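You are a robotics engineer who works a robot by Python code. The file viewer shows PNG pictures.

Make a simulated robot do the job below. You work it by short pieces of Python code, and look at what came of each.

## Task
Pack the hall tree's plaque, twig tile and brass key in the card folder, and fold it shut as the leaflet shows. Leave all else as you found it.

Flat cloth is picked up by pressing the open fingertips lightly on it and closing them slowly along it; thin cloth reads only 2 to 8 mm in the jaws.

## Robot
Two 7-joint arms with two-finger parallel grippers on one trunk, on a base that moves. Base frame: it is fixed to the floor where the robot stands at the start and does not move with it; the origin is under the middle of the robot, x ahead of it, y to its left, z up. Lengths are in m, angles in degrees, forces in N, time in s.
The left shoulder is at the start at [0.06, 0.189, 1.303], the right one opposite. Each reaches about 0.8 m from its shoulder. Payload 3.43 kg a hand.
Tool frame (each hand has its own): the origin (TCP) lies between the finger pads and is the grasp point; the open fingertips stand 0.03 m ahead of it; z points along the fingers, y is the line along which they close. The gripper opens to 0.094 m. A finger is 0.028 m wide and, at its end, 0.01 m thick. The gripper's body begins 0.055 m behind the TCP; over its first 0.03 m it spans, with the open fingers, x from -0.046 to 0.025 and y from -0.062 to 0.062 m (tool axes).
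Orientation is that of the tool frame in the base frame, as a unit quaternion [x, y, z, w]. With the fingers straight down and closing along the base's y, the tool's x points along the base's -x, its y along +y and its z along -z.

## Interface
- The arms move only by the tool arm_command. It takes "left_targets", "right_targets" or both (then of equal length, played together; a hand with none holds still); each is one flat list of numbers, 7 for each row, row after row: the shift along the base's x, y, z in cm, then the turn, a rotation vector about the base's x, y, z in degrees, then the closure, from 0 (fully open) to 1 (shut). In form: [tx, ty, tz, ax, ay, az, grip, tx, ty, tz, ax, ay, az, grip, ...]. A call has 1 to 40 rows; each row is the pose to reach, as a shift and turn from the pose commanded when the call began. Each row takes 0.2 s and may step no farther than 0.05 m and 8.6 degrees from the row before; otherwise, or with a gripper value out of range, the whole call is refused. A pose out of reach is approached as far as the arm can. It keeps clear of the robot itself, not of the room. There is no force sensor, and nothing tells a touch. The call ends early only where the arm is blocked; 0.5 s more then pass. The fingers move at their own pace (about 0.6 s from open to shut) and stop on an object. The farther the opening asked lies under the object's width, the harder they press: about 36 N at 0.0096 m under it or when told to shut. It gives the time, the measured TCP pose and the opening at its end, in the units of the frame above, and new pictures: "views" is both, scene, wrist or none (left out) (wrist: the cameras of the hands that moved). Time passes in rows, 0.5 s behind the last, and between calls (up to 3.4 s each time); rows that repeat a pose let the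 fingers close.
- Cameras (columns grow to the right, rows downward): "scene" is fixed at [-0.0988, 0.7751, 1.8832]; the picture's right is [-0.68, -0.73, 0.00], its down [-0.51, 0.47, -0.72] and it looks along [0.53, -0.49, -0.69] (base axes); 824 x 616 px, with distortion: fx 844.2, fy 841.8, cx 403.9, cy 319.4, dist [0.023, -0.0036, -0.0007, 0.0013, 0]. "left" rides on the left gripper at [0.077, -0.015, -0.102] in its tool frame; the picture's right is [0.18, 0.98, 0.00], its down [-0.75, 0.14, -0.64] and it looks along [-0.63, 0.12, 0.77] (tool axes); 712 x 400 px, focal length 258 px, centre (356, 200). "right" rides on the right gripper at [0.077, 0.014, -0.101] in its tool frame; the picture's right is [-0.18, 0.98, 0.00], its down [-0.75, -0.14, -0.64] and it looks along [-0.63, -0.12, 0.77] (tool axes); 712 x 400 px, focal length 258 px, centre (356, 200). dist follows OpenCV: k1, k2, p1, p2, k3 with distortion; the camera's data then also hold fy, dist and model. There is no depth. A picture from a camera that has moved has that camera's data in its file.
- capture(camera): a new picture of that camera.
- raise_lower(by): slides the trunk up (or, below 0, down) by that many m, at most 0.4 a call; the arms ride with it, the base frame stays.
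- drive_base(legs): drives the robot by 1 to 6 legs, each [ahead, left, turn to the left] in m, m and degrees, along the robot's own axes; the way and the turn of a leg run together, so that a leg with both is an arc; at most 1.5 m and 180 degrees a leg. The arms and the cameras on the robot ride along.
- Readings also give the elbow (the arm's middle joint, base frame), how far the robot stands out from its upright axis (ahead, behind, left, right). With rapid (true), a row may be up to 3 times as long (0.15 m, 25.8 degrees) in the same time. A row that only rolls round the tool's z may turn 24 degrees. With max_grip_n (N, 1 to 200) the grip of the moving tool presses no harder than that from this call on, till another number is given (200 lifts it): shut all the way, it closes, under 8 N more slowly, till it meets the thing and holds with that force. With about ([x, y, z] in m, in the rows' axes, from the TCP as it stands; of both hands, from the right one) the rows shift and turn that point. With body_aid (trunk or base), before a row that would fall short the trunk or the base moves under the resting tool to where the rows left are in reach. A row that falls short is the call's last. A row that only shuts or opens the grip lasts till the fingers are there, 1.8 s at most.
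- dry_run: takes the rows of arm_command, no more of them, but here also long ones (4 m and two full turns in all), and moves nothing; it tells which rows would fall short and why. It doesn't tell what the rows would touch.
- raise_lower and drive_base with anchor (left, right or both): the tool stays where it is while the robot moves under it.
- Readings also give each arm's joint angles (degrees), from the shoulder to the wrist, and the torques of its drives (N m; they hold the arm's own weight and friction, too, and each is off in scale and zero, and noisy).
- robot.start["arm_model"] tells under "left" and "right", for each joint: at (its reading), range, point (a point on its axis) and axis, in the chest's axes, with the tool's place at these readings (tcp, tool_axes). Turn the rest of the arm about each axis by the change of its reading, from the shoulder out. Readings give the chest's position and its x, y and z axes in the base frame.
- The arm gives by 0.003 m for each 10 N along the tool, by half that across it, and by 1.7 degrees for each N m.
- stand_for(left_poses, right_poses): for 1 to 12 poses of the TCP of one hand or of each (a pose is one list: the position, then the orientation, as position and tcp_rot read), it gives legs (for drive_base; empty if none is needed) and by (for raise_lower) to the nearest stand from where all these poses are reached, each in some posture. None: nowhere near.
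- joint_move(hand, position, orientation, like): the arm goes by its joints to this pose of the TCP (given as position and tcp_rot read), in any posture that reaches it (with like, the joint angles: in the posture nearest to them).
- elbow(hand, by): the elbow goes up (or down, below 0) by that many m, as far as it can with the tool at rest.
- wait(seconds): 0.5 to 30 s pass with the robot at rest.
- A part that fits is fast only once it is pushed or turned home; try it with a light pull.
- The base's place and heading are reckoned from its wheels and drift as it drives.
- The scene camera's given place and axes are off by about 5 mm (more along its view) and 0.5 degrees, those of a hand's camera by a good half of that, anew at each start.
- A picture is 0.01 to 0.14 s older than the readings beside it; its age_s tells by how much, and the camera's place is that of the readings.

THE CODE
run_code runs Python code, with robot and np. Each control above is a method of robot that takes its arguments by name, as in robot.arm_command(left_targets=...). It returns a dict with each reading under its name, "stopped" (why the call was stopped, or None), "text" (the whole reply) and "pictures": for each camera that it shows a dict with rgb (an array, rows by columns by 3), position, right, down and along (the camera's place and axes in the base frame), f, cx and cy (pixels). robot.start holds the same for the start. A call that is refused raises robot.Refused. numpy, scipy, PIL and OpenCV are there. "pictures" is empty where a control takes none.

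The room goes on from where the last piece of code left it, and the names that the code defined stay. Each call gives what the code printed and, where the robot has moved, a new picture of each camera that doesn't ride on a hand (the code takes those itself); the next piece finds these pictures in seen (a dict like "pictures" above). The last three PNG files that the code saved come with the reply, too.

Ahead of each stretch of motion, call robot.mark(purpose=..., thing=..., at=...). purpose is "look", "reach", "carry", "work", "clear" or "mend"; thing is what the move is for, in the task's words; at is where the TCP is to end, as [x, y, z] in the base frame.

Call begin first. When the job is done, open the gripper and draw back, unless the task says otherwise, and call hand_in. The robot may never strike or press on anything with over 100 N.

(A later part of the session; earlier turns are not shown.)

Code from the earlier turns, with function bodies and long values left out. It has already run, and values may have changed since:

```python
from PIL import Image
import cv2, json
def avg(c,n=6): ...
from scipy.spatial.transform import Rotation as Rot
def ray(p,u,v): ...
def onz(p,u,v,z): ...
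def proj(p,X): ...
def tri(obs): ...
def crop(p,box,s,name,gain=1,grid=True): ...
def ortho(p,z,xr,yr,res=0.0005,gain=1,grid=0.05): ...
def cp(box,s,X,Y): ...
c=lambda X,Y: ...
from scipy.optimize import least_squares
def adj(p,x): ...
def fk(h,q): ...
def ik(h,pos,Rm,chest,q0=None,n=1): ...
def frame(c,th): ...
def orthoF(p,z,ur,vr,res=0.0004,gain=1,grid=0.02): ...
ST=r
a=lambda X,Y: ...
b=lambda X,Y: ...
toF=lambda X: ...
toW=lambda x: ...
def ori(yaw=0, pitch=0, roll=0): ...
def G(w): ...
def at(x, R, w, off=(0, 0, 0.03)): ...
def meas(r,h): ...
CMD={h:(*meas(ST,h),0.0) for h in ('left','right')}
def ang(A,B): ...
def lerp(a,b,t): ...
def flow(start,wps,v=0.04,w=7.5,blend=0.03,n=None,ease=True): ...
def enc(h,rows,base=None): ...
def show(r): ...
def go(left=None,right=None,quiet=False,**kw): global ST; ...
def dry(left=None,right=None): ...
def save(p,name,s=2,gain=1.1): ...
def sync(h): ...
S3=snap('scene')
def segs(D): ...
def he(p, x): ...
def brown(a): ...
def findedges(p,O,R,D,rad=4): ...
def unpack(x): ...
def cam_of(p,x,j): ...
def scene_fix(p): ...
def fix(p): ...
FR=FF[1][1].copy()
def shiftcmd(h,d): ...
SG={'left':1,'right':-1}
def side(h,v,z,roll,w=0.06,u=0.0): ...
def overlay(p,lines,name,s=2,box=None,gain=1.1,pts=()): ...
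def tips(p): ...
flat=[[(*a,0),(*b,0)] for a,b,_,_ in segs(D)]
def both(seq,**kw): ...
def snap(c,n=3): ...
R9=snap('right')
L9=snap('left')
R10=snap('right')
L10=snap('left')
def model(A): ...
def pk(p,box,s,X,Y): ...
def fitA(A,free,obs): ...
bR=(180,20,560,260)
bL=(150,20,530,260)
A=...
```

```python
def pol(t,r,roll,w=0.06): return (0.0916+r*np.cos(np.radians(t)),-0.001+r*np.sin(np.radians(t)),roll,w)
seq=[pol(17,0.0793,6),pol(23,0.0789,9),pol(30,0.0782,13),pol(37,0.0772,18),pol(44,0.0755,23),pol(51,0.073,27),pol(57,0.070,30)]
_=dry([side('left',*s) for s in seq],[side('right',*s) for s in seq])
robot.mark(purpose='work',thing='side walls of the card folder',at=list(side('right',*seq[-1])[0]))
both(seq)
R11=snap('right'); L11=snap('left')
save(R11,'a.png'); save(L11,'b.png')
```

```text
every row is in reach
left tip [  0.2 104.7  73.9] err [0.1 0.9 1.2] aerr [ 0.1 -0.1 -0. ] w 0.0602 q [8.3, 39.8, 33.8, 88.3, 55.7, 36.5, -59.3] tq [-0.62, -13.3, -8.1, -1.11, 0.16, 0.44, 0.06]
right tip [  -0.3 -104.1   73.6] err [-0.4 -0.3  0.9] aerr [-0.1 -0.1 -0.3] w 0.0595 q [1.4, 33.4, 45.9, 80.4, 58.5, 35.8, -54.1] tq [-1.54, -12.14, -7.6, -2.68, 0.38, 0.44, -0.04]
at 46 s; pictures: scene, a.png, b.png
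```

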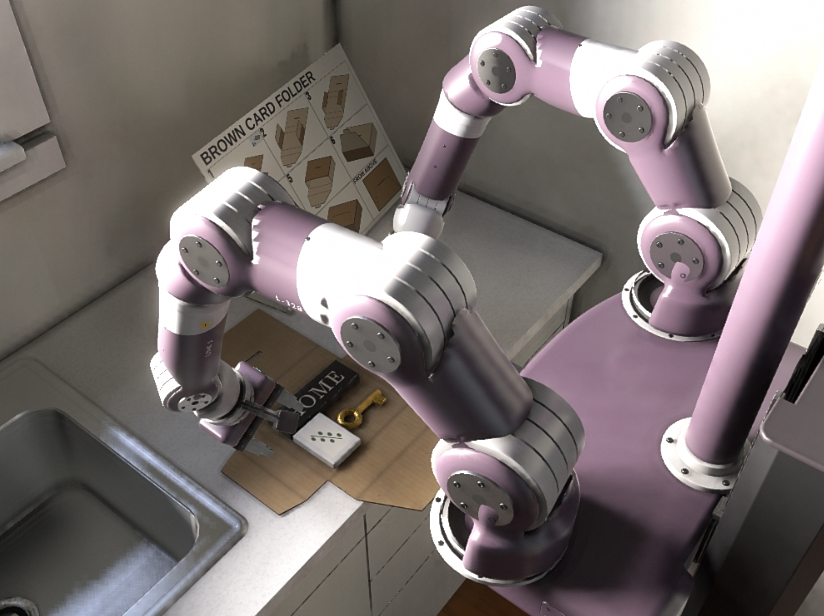

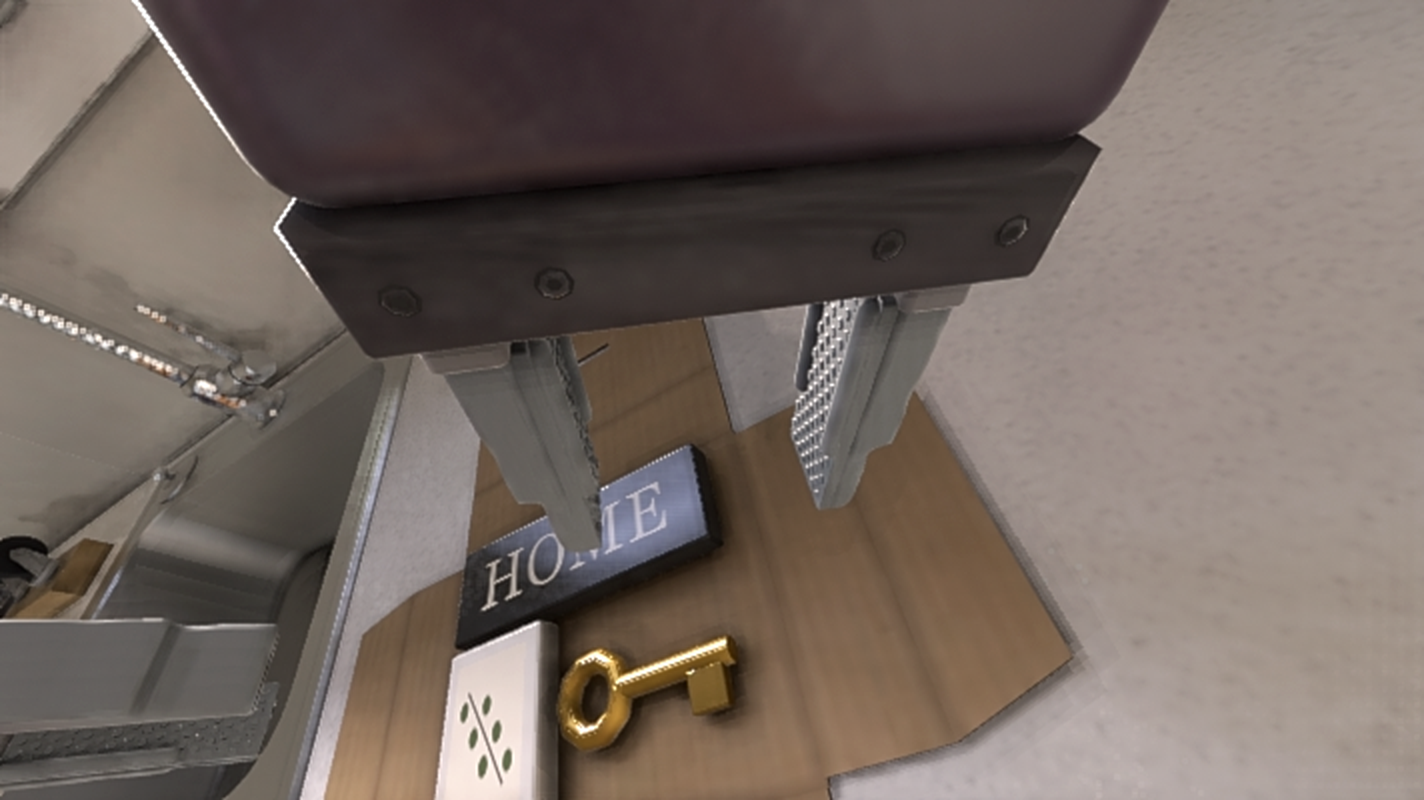

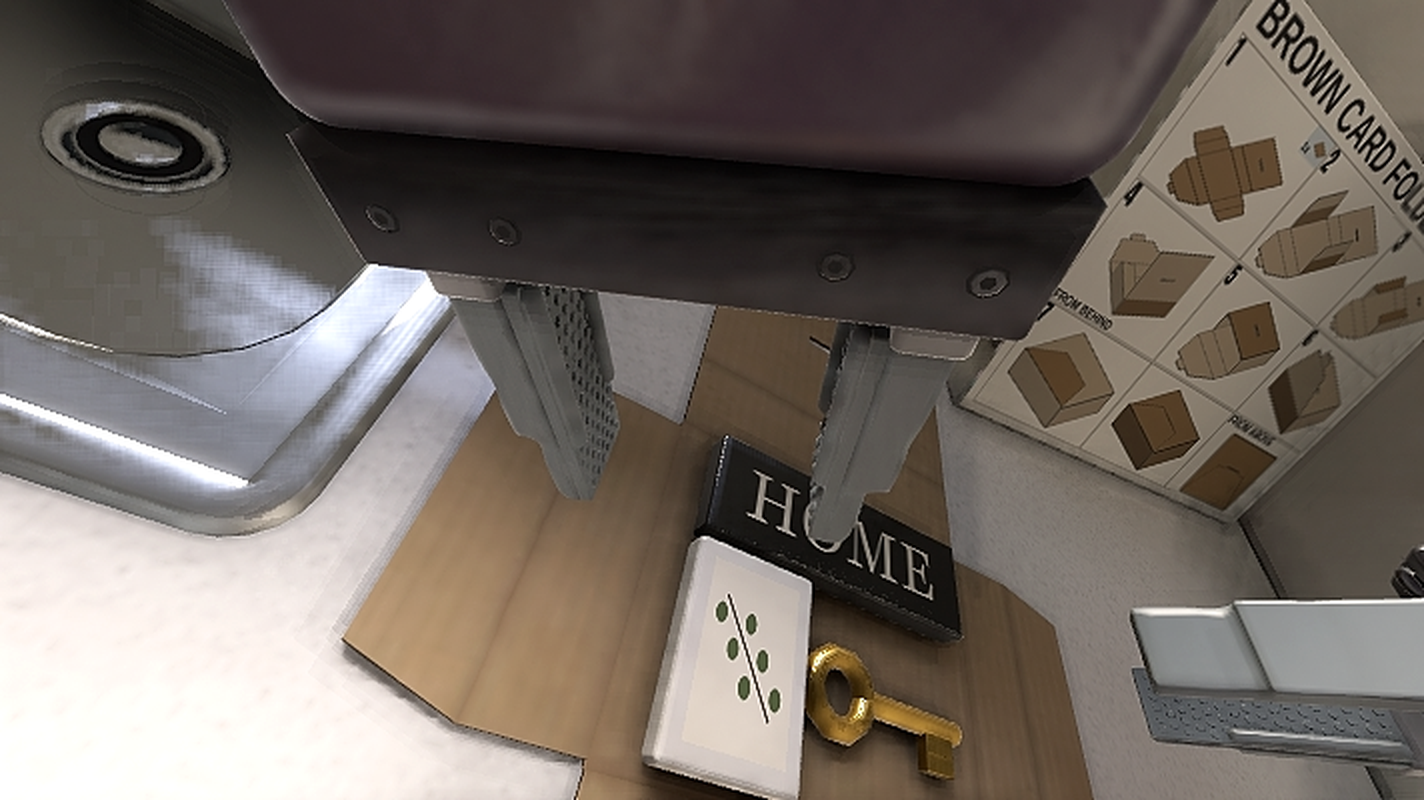

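```python
S11=snap('scene',5)
A0={}
overlay(R11,model(A0)[1],'a.png',5,(150,0,330,220),gain=1.3); overlay(L11,model(A0)[1],'b.png',5,(360,0,560,220),gain=1.2)
d=np.abs(S11['rgb'].astype(float)-S3['rgb'].astype(float)).mean(-1)
o=np.concatenate([cv2.resize(x['rgb'][440:525,210:350],None,fx=8,fy=8,interpolation=cv2.INTER_CUBIC) for x in (S3,S11)],0)
Image.fromarray(o).save('c.png')
```

```text
at 46 s; pictures: a.png, b.png, c.png
```

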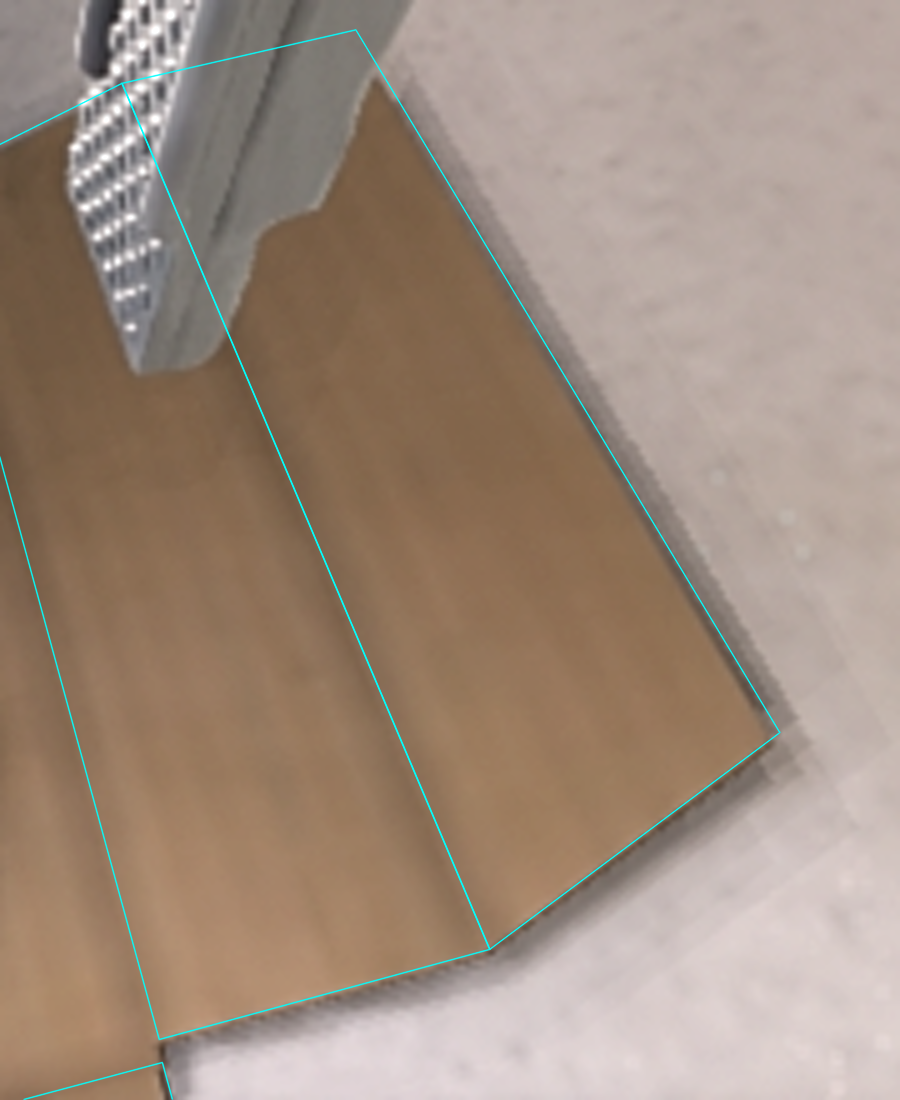

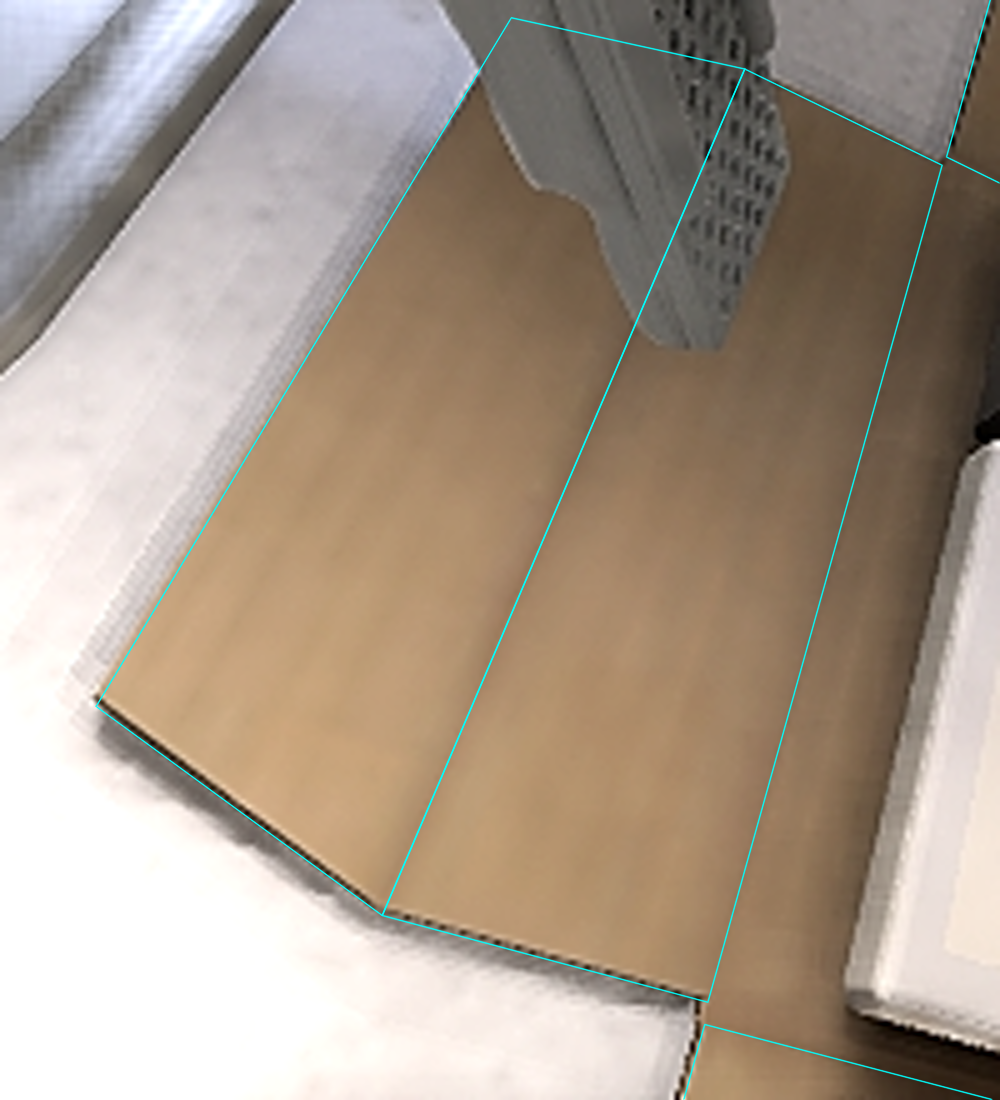

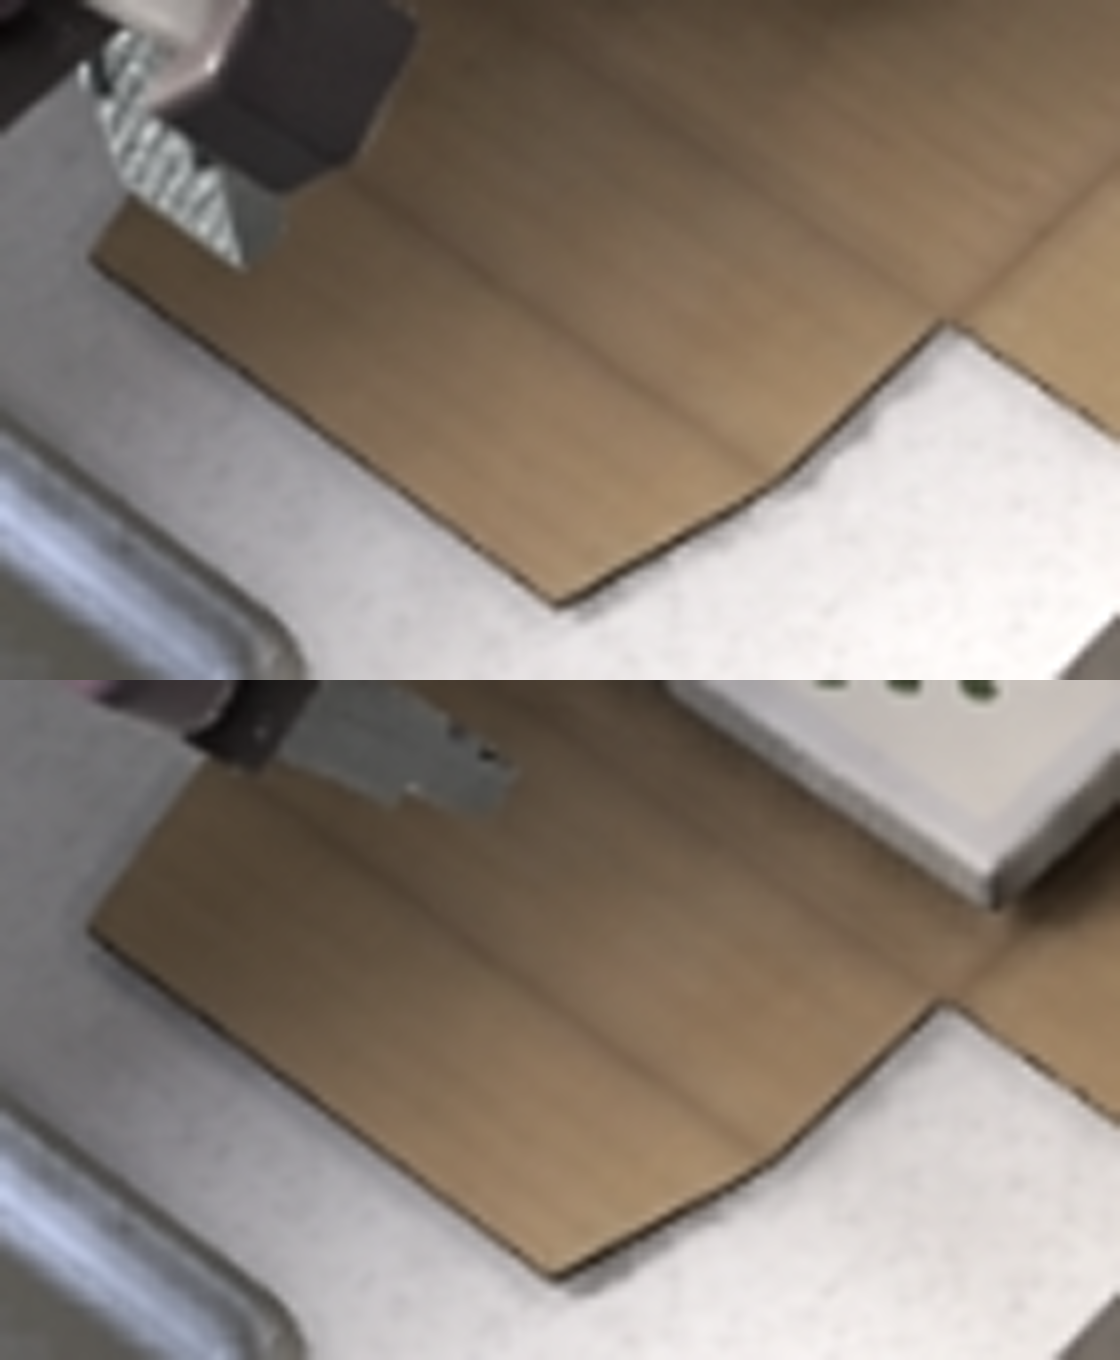

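```python
VC=0.0007
def side2(h,v,z,roll,pitch=0,yaw=0,w=0.06,u=-0.010):
    s=SG[h]
    R=FR@Rot.from_euler('z',s*yaw,degrees=True).as_matrix()@FR.T@ori(0,pitch,-s*roll)
    return at((u,VC+s*v,z),R,w,off=(0.013,s*w/2,0.03))
def both2(seq,**kw):
    return go([side2('left',*s) for s in seq],[side2('right',*s) for s in seq],**kw)
pre={h:flow(CMD[h],[side2(h,0.181,0.022,3,0,2),side2(h,0.1795,0.002,3,0,2)],v=0.025,w=6,blend=0.015,n=8) for h in SG}
seq=[(0.178,-0.003,3,0,2),(0.1752,-0.003,3,0,2),(0.1724,-0.003,3,0,2),(0.1720,-0.002,3,0,2),(0.1718,0.000,3,0,2),(0.1716,0.003,3,-2,2),(0.1713,0.006,3.5,-5,2),(0.1709,0.009,4,-8,2),(0.1704,0.012,4.5,-11,1.5),(0.1698,0.0145,5,-14,1),(0.1693,0.016,6,-16,0)]
robot.mark(purpose='mend',thing='side walls of the card folder',at=list(side2('right',*seq[-1])[0]))
go(pre['left']+[side2('left',*s) for s in seq],pre['right']+[side2('right',*s) for s in seq])
R12=snap('right'); L12=snap('left')
overlay(R12,flat,'a.png',4,(180,20,560,260)); overlay(L12,flat,'b.png',4,(150,20,530,260))
```

```text
left tip [  2.3 142.2  16.3] err [-0.3  2.2  0.7] aerr [ 0.2 -0.3 -0.3] w 0.0608 q [-0.2, 61.7, 12.6, 81.8, 8.6, 39.8, -8.5] tq [-2.35, -14.58, -7.69, -1.76, 0.94, 0.46, 0.02]
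right tip [   1.4 -139.4   14.5] err [-1.2 -0.8 -1.1] aerr [-0.5 -0.3  0. ] w 0.0604 q [-6.5, 59.1, 19.6, 75.8, 10.7, 41.0, -3.4] tq [-3.8, -14.95, -7.66, -2.96, 1.05, 0.44, -0.1]
at 50 s; pictures: scene, a.png, b.png
```

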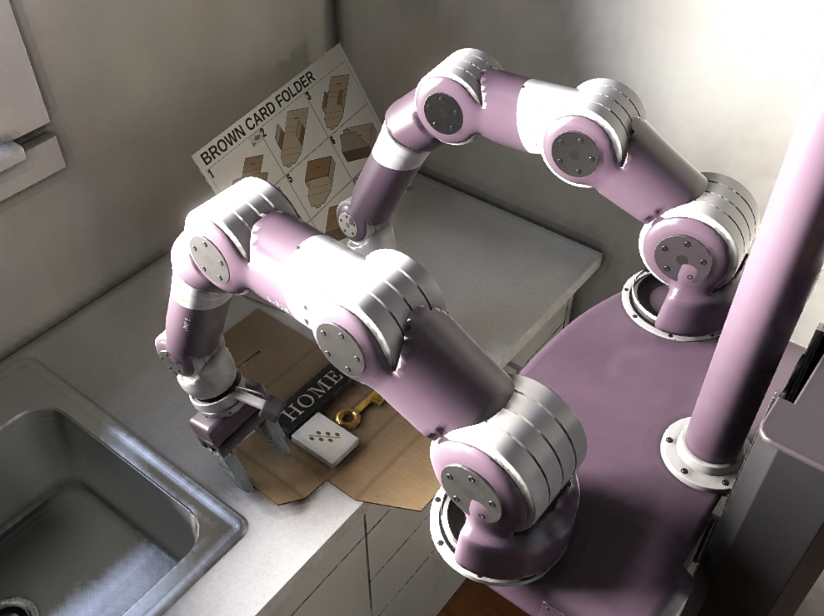

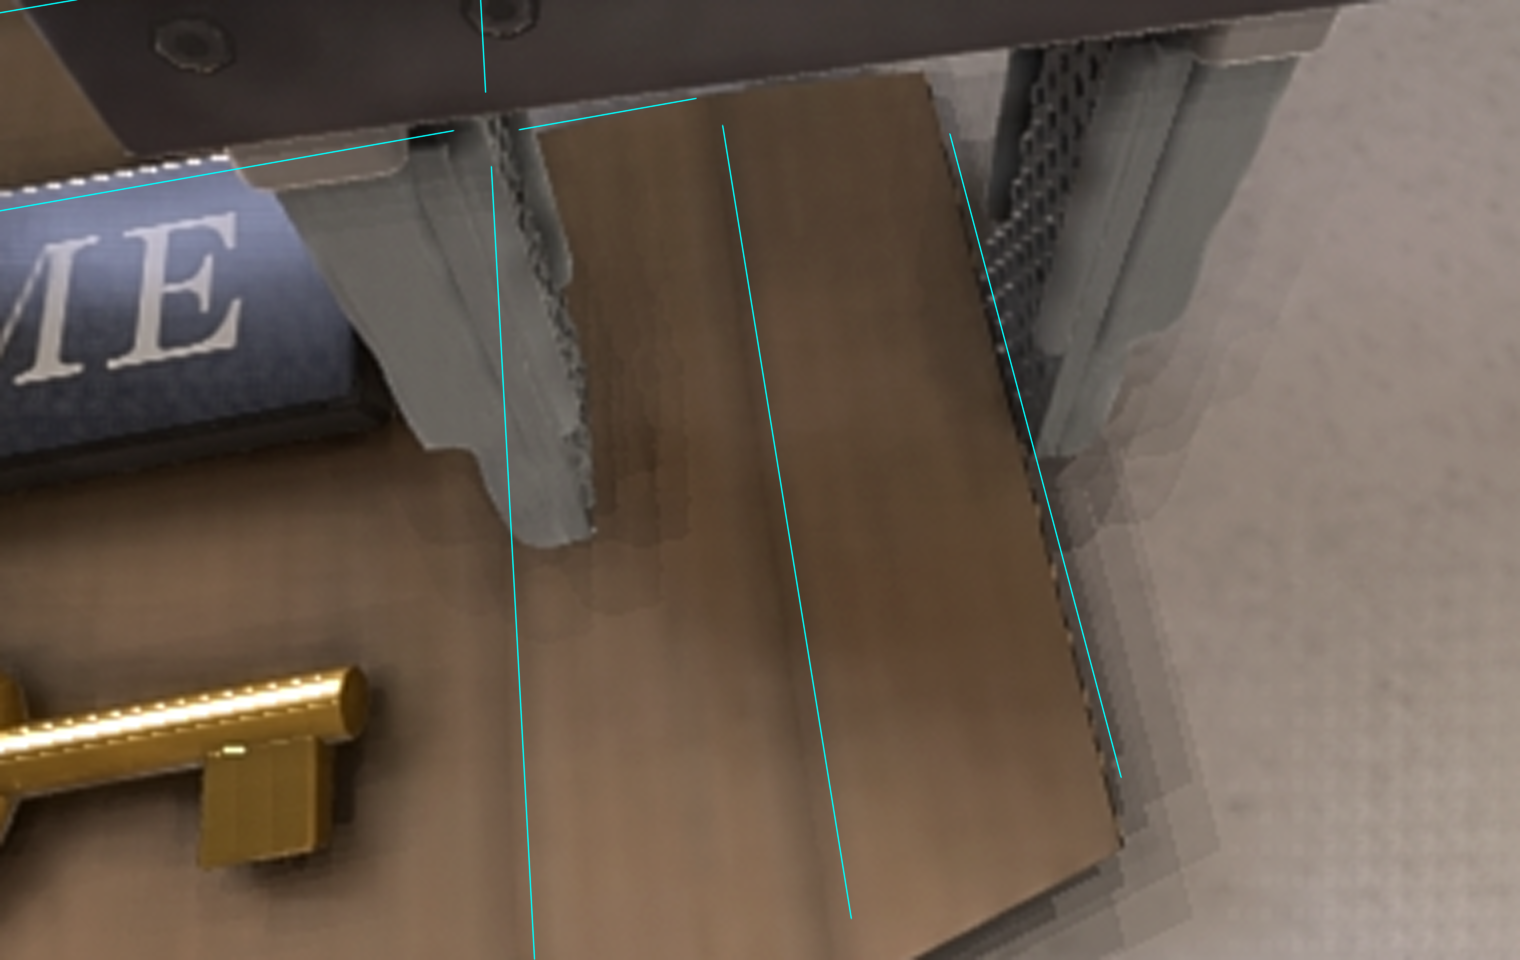

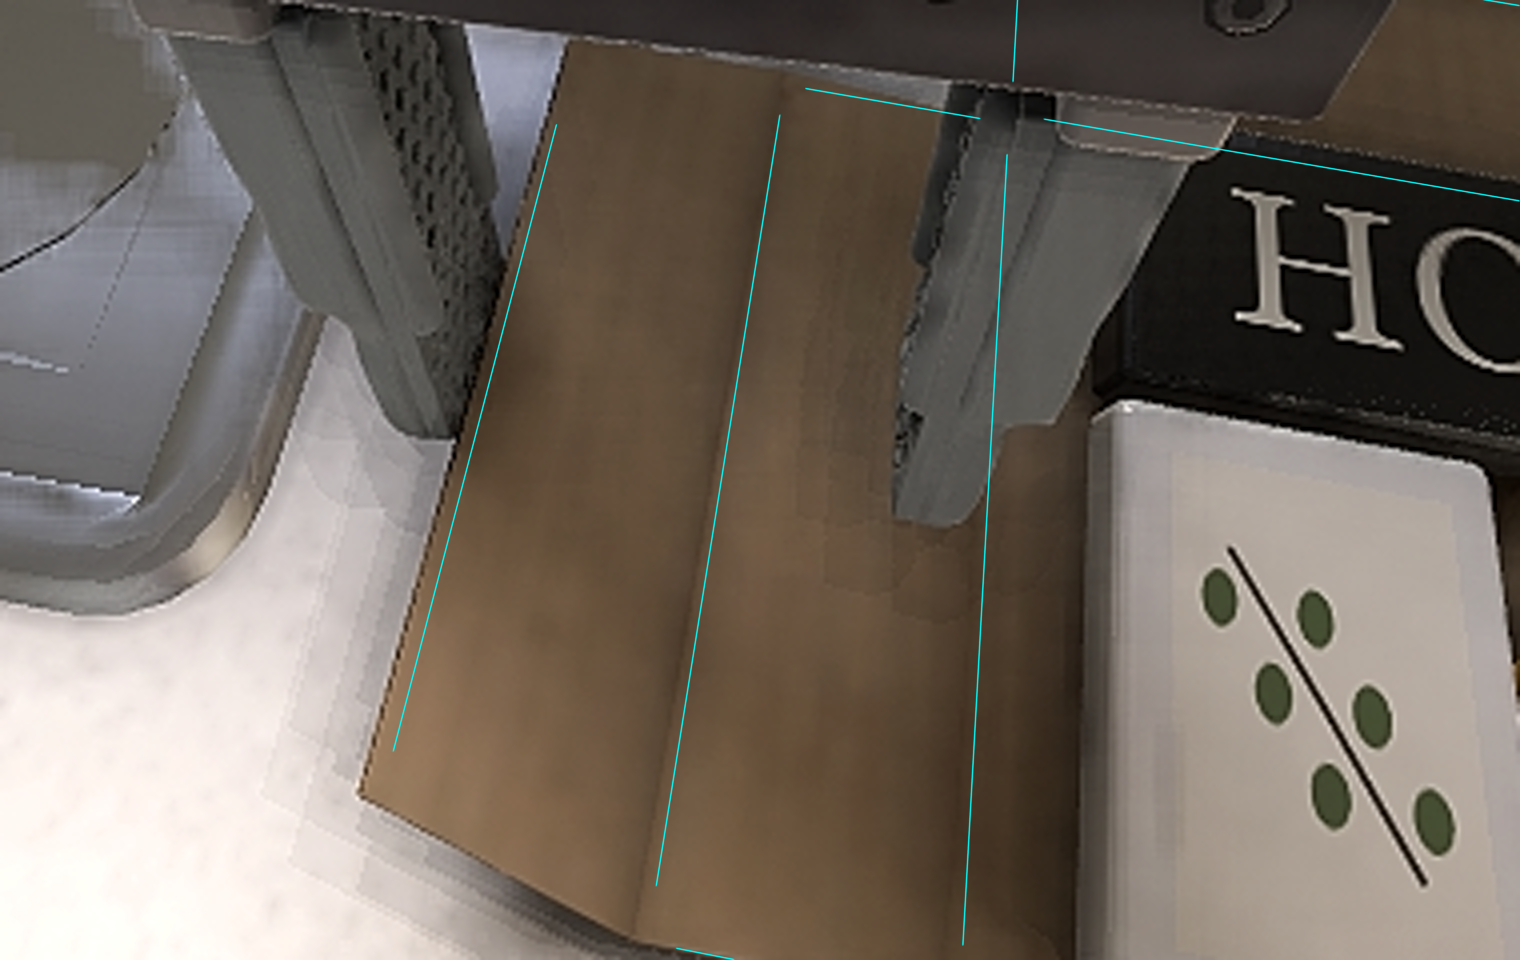

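```python
VC=0.0012
def side3(h,t,r,roll,pitch=-16,yaw=-1,d=0.0075,w=0.06,u=0.017):
    s=SG[h]
    R=FR@Rot.from_euler('z',s*yaw,degrees=True).as_matrix()@FR.T@ori(0,pitch,-s*roll)
    return at((u,VC+s*(0.0916+r*np.cos(np.radians(t))),-0.001+r*np.sin(np.radians(t))),R,w,off=(-0.013,s*w/2,0.03-d))
def both3(seq,**kw):
    return go([side3('left',*s) for s in seq],[side3('right',*s) for s in seq],**kw)
for h in SG: print((toF(side3(h,12.3,0.0795,6,-16,0)[0])-toF(CMD[h][0]))*1000)
seq=[(14,0.0793,7.5,-16,-0.5),(17,0.079,9.5),(20,0.0786,12),(23,0.0782,14.5),(26,0.0777,17),(29,0.0771,19.5),(31,0.0766,21)]
robot.mark(purpose='work',thing='side walls of the card folder',at=list(side3('right',*seq[-1])[0]))
both3(seq)
R13=snap('right'); L13=snap('left')
save(R13,'a.png'); save(L13,'b.png')
```

```text
[-0.06008426  0.47063979 -0.1067408 ]
[-0.06008426  0.52936021 -0.1067408 ]
left tip [  2.6 129.8  46.2] err [0.5 0.2 0.5] aerr [ 0.2 -0.4 -0.3] w 0.0602 q [5.5, 59.3, 12.9, 82.1, 24.7, 47.2, -30.2] tq [-1.6, -15.71, -8.51, -2.33, 0.37, 0.56, 0.1]
right tip [   2.3 -128.5   46.3] err [ 0.2 -1.3  0.6] aerr [-0.4 -0.3 -0.1] w 0.06 q [-0.7, 55.3, 21.1, 77.4, 27.9, 46.5, -26.0] tq [-1.84, -15.66, -7.26, -2.35, 0.57, 0.55, -0.11]
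at 52 s; pictures: scene, a.png, b.png
```

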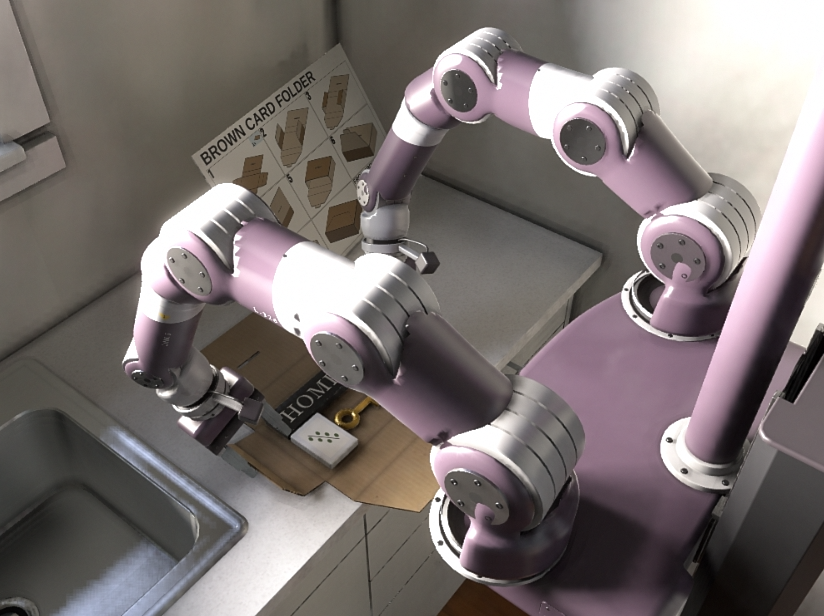

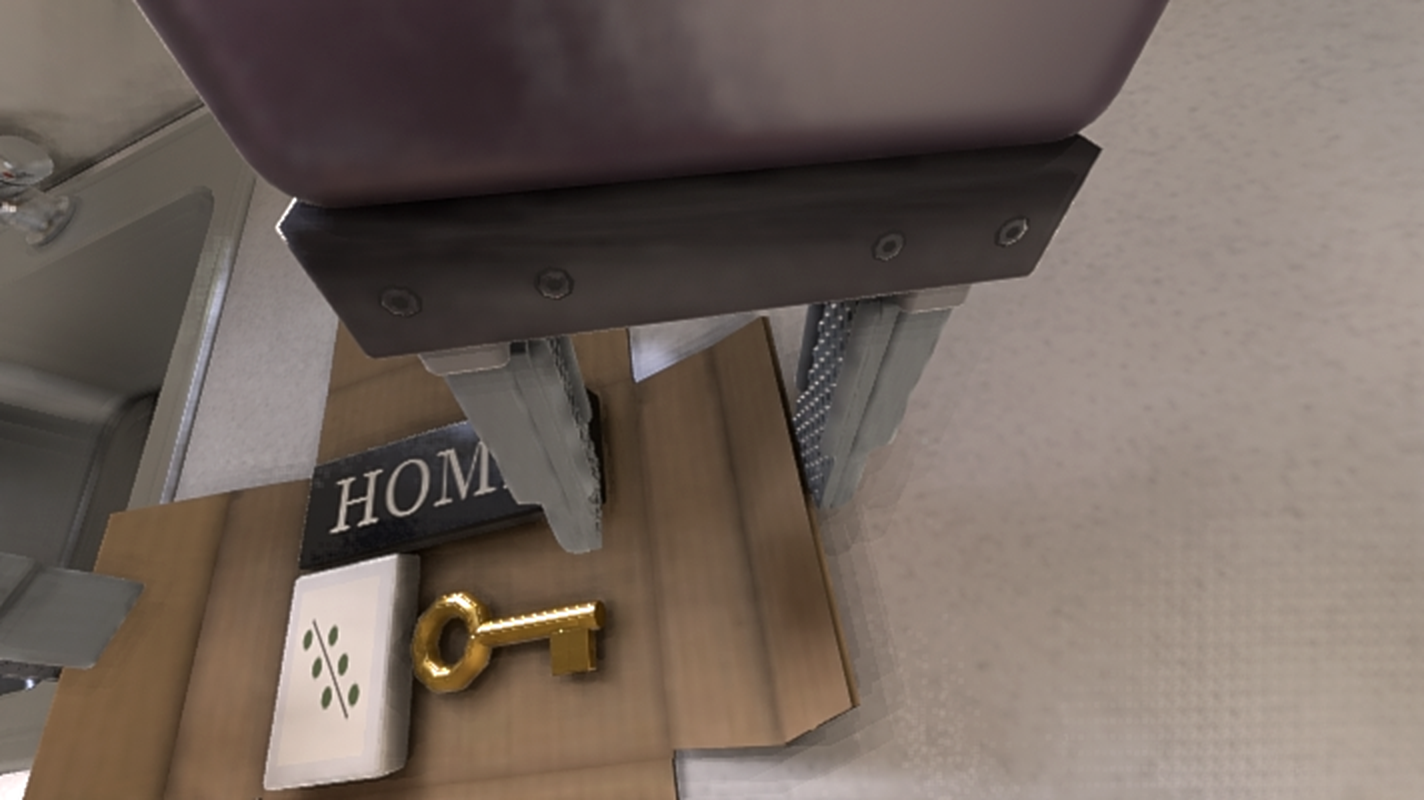

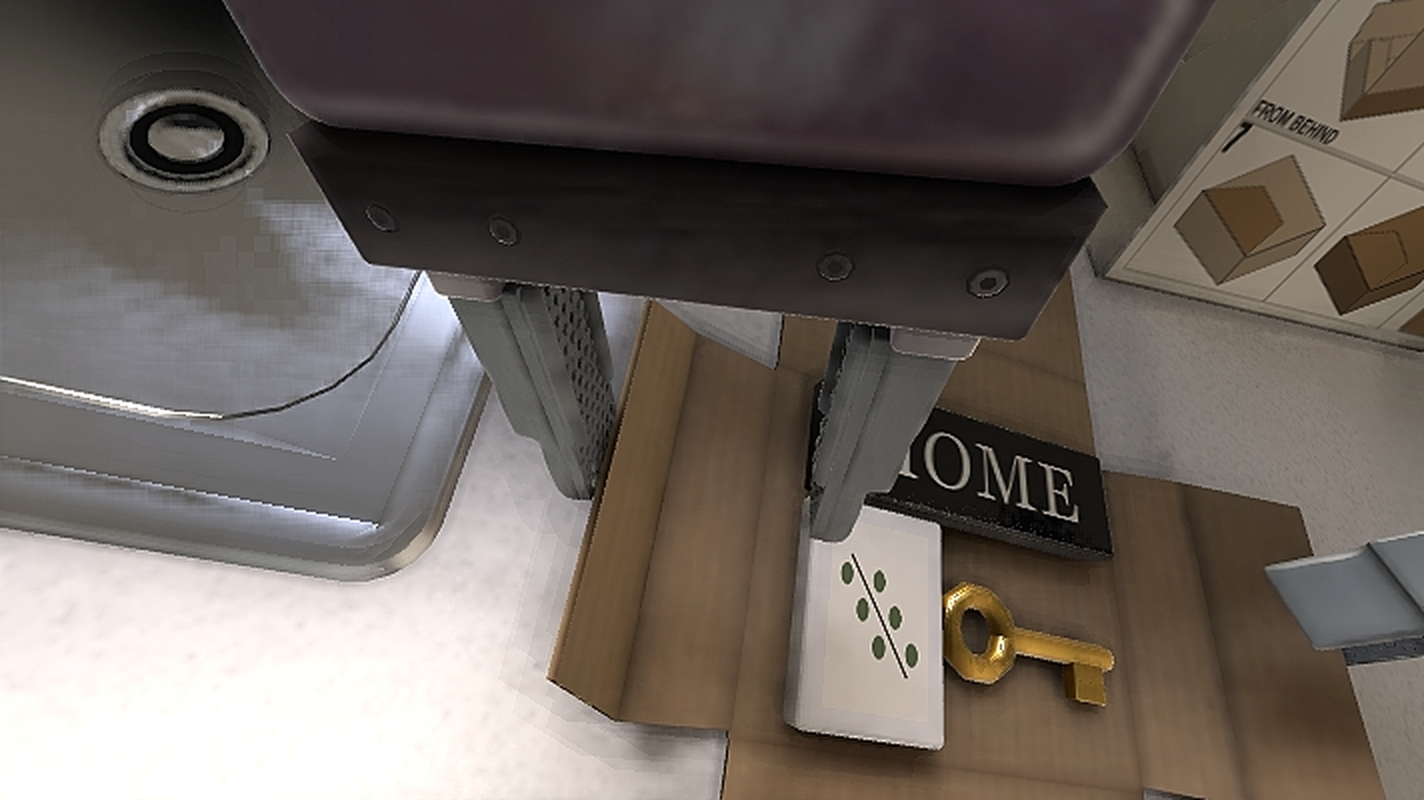

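```python
FB=(0,0,712,400)
r_=lambda X,Y:pk(R13,FB,2,X,Y); l_=lambda X,Y:pk(L13,FB,2,X,Y)
A=fitA({'L1':20,'L2':25,'R1':20,'R2':25},['L1','L2','R1','R2','u','v','yaw'],[('R0b',r_(636,383)),('R1b',r_(712,349)),('R2b',r_(762,318)),('R2f',r_(853,706)),('R1f',r_(784,743)),('R0f',r_(674,749)),('L2b',r_(110,514)),('L1b',r_(237,492)),
 ('L0b',l_(776,368)),('L1b',l_(697,334)),('L2f',l_(554,679)),('L1f',l_(616,718)),('L0f',l_(728,729)),('R2b',l_(1299,507)),('R1b',l_(1186,483)),('R0f',l_(1142,789))])
overlay(R13,model(A)[1],'a.png',2); overlay(L13,model(A)[1],'b.png',2)
```

```text
{'L1': 12.7, 'L2': 42.6, 'R1': 15.8, 'R2': 35.6, 'u': 0.0, 'v': 1.6, 'yaw': -0.5} res [ 1.1 -0.2 -0.7  1.6 -0.2  1.6 -0.5 -1.4 -1.1 -1.8  0.7 -1.1 -0.6 -0.3
  2.   0.2 -0.4 -1.   1.4  0.4 -0.3  0.5  0.6  0.  -1.6  0.4 -0.6  0.6
  2.7  0.8 -0.3  2.4]
at 52 s; pictures: a.png, b.png
```

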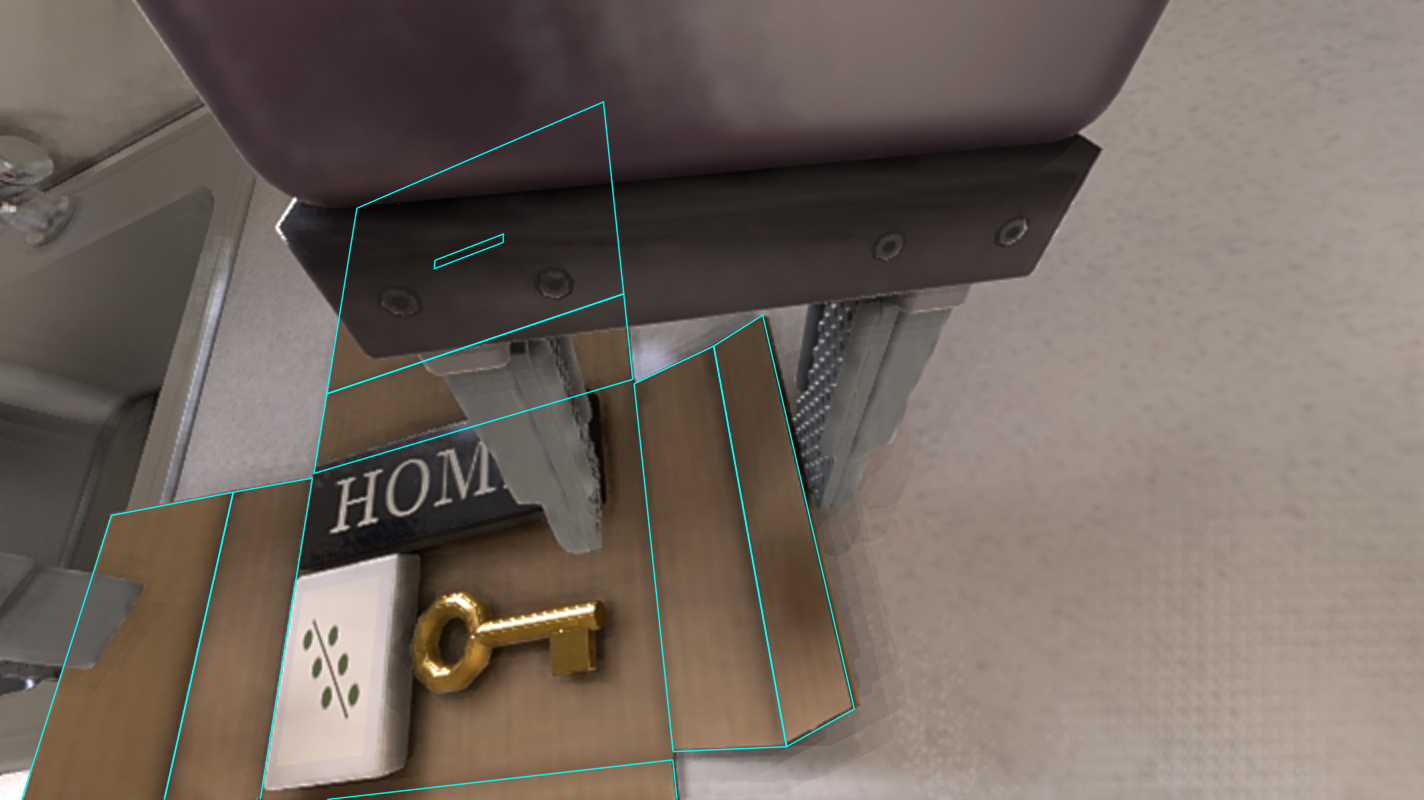

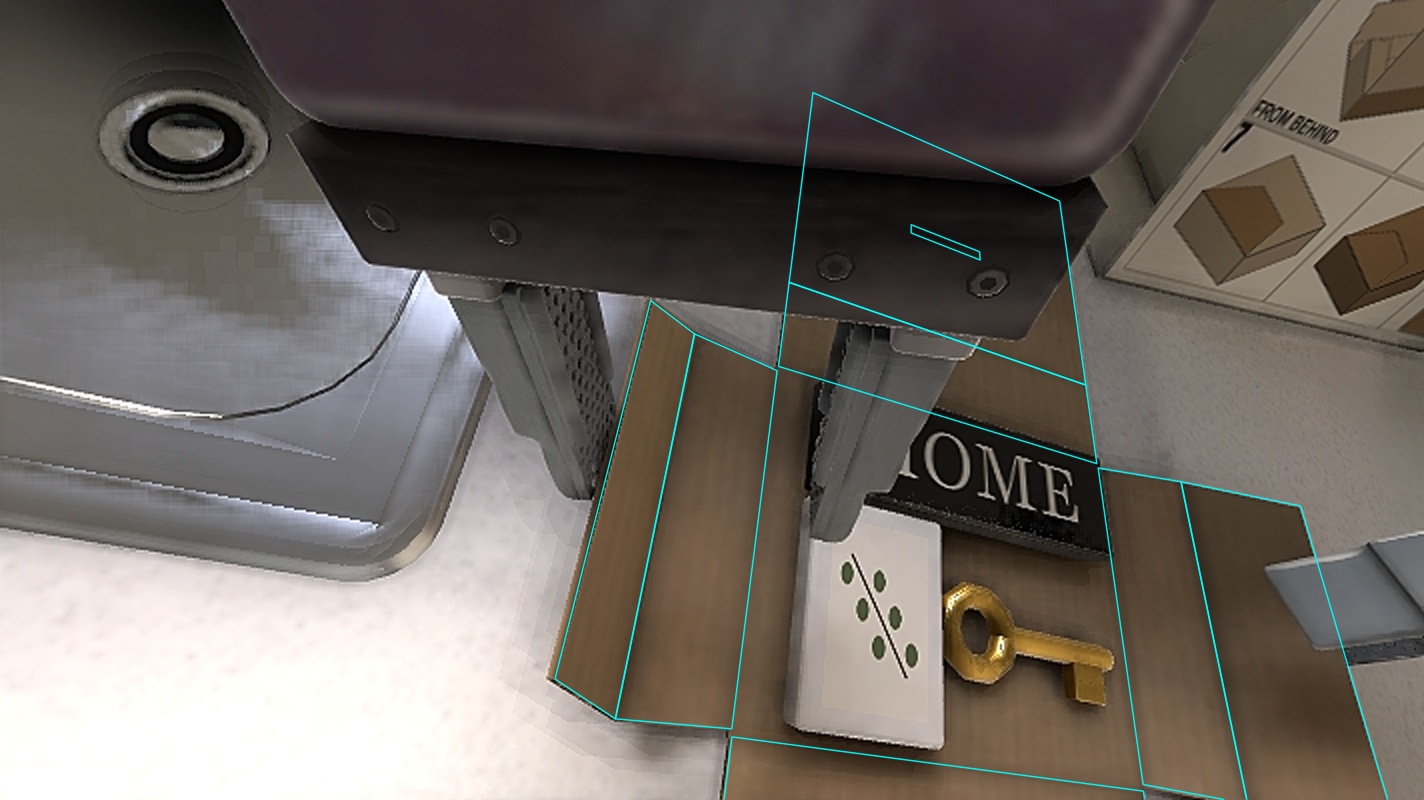

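```python
VC=0.0016
def press(h,t1,t2,roll,pitch,w,s_=0.0315,u=0.015):
    s=SG[h]; e=lambda a:np.array([np.cos(np.radians(a)),np.sin(np.radians(a))])
    knee=np.array([0.0916,0])+0.0424*e(t1); f=t1+t2; n=e(f-90)
    R=ori(0,pitch,-s*roll)
    if f<=90-roll:   # edge on the pad
        c=knee+0.0399*e(f)+0.002*n; d=0.0399-s_
    else:
        lift=max(0,0.008*np.sin(np.radians(f-(180-roll))))
        c=knee+s_*e(f)+(0.002+lift)*n; d=0
    return at((u,VC+s*c[0],c[1]),R,w,off=(-0.013,s*w/2,0.03-d))
def both4(seq,**kw):
    return go([press('left',*s) for s in seq],[press('right',*s) for s in seq],**kw)
for h,a in (('left',(12.7,42.6)),('right',(15.8,35.6))): print((toF(press(h,*a,21,-16,0.06)[0])-toF(CMD[h][0]))*1000)
seq=[(15,45,20.5,-16,0.06),(18,52,20,-16,0.06),(25,54,21,-15,0.06),(33,54,22,-14,0.055),(42,54,23,-13,0.047),(51,54,24,-12,0.039),(60,54,25,-11,0.031),(69,54,26,-10,0.023),(78,54,27,-9,0.016),(86,54,28,-8,0.012),(90,54,28,-8,0.012)]
r=dry([press('left',*s) for s in seq],[press('right',*s) for s in seq])
for s in seq: print((toF(press('left',*s)[0])*1000).round(1))
```

```text
[-1.91791903  0.03940882  1.72687712]
[-1.91791903 -0.77208287  2.22      ]
every row is in reach
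[  8.5 136.3  77.8]
[  8.5 129.2  83.1]
[ 10.2 123.2  89.4]
[  9.6 119.   94.7]
[  9.1 114.3  98.7]
[  8.5 108.9 101.1]
[  8.  102.9 101.8]
[  7.4  96.5 100.7]
[ 6.9 89.7 98.1]
[ 6.3 82.8 94.7]
[ 6.3 78.4 93.2]
at 52 s; pictures: scene
```

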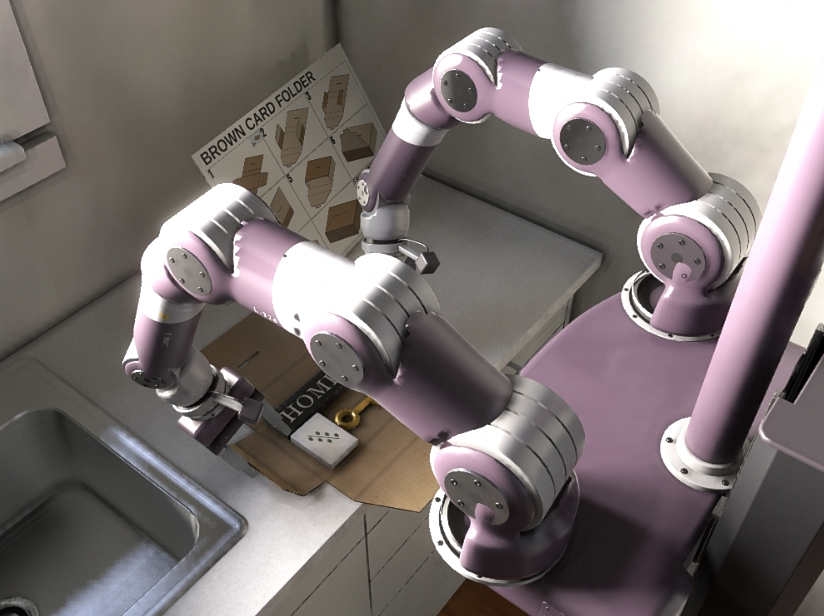

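```python
seq=[s+(0.030,0.017) for s in seq]
robot.mark(purpose='work',thing='side walls of the card folder',at=list(press('right',*seq[-1])[0]))
both4(seq)
R14=snap('right'); L14=snap('left')
A1=dict(A,L1=90,L2=54,R1=90,R2=54)
overlay(R14,model(A1)[1],'a.png',2); overlay(L14,model(A1)[1],'b.png',2)
```

```text
left tip [ 3.4 66.9 68.1] err [-0.7  1.1  2.1] aerr [ 0.3 -0.2 -0.2] w 0.0119 q [1.2, 50.8, 18.6, 89.5, 45.3, 40.0, -43.5] tq [-0.48, -14.54, -7.63, -1.56, 0.34, 0.46, -0.04]
right tip [  3.7 -63.3  66.8] err [-0.6 -0.6  0.9] aerr [-0.4 -0.4 -0.2] w 0.0124 q [-5.5, 46.8, 27.5, 83.1, 48.5, 39.0, -38.8] tq [-1.88, -12.53, -6.89, -2.49, 0.21, 0.39, -0.07]
at 55 s; pictures: scene, a.png, b.png
```

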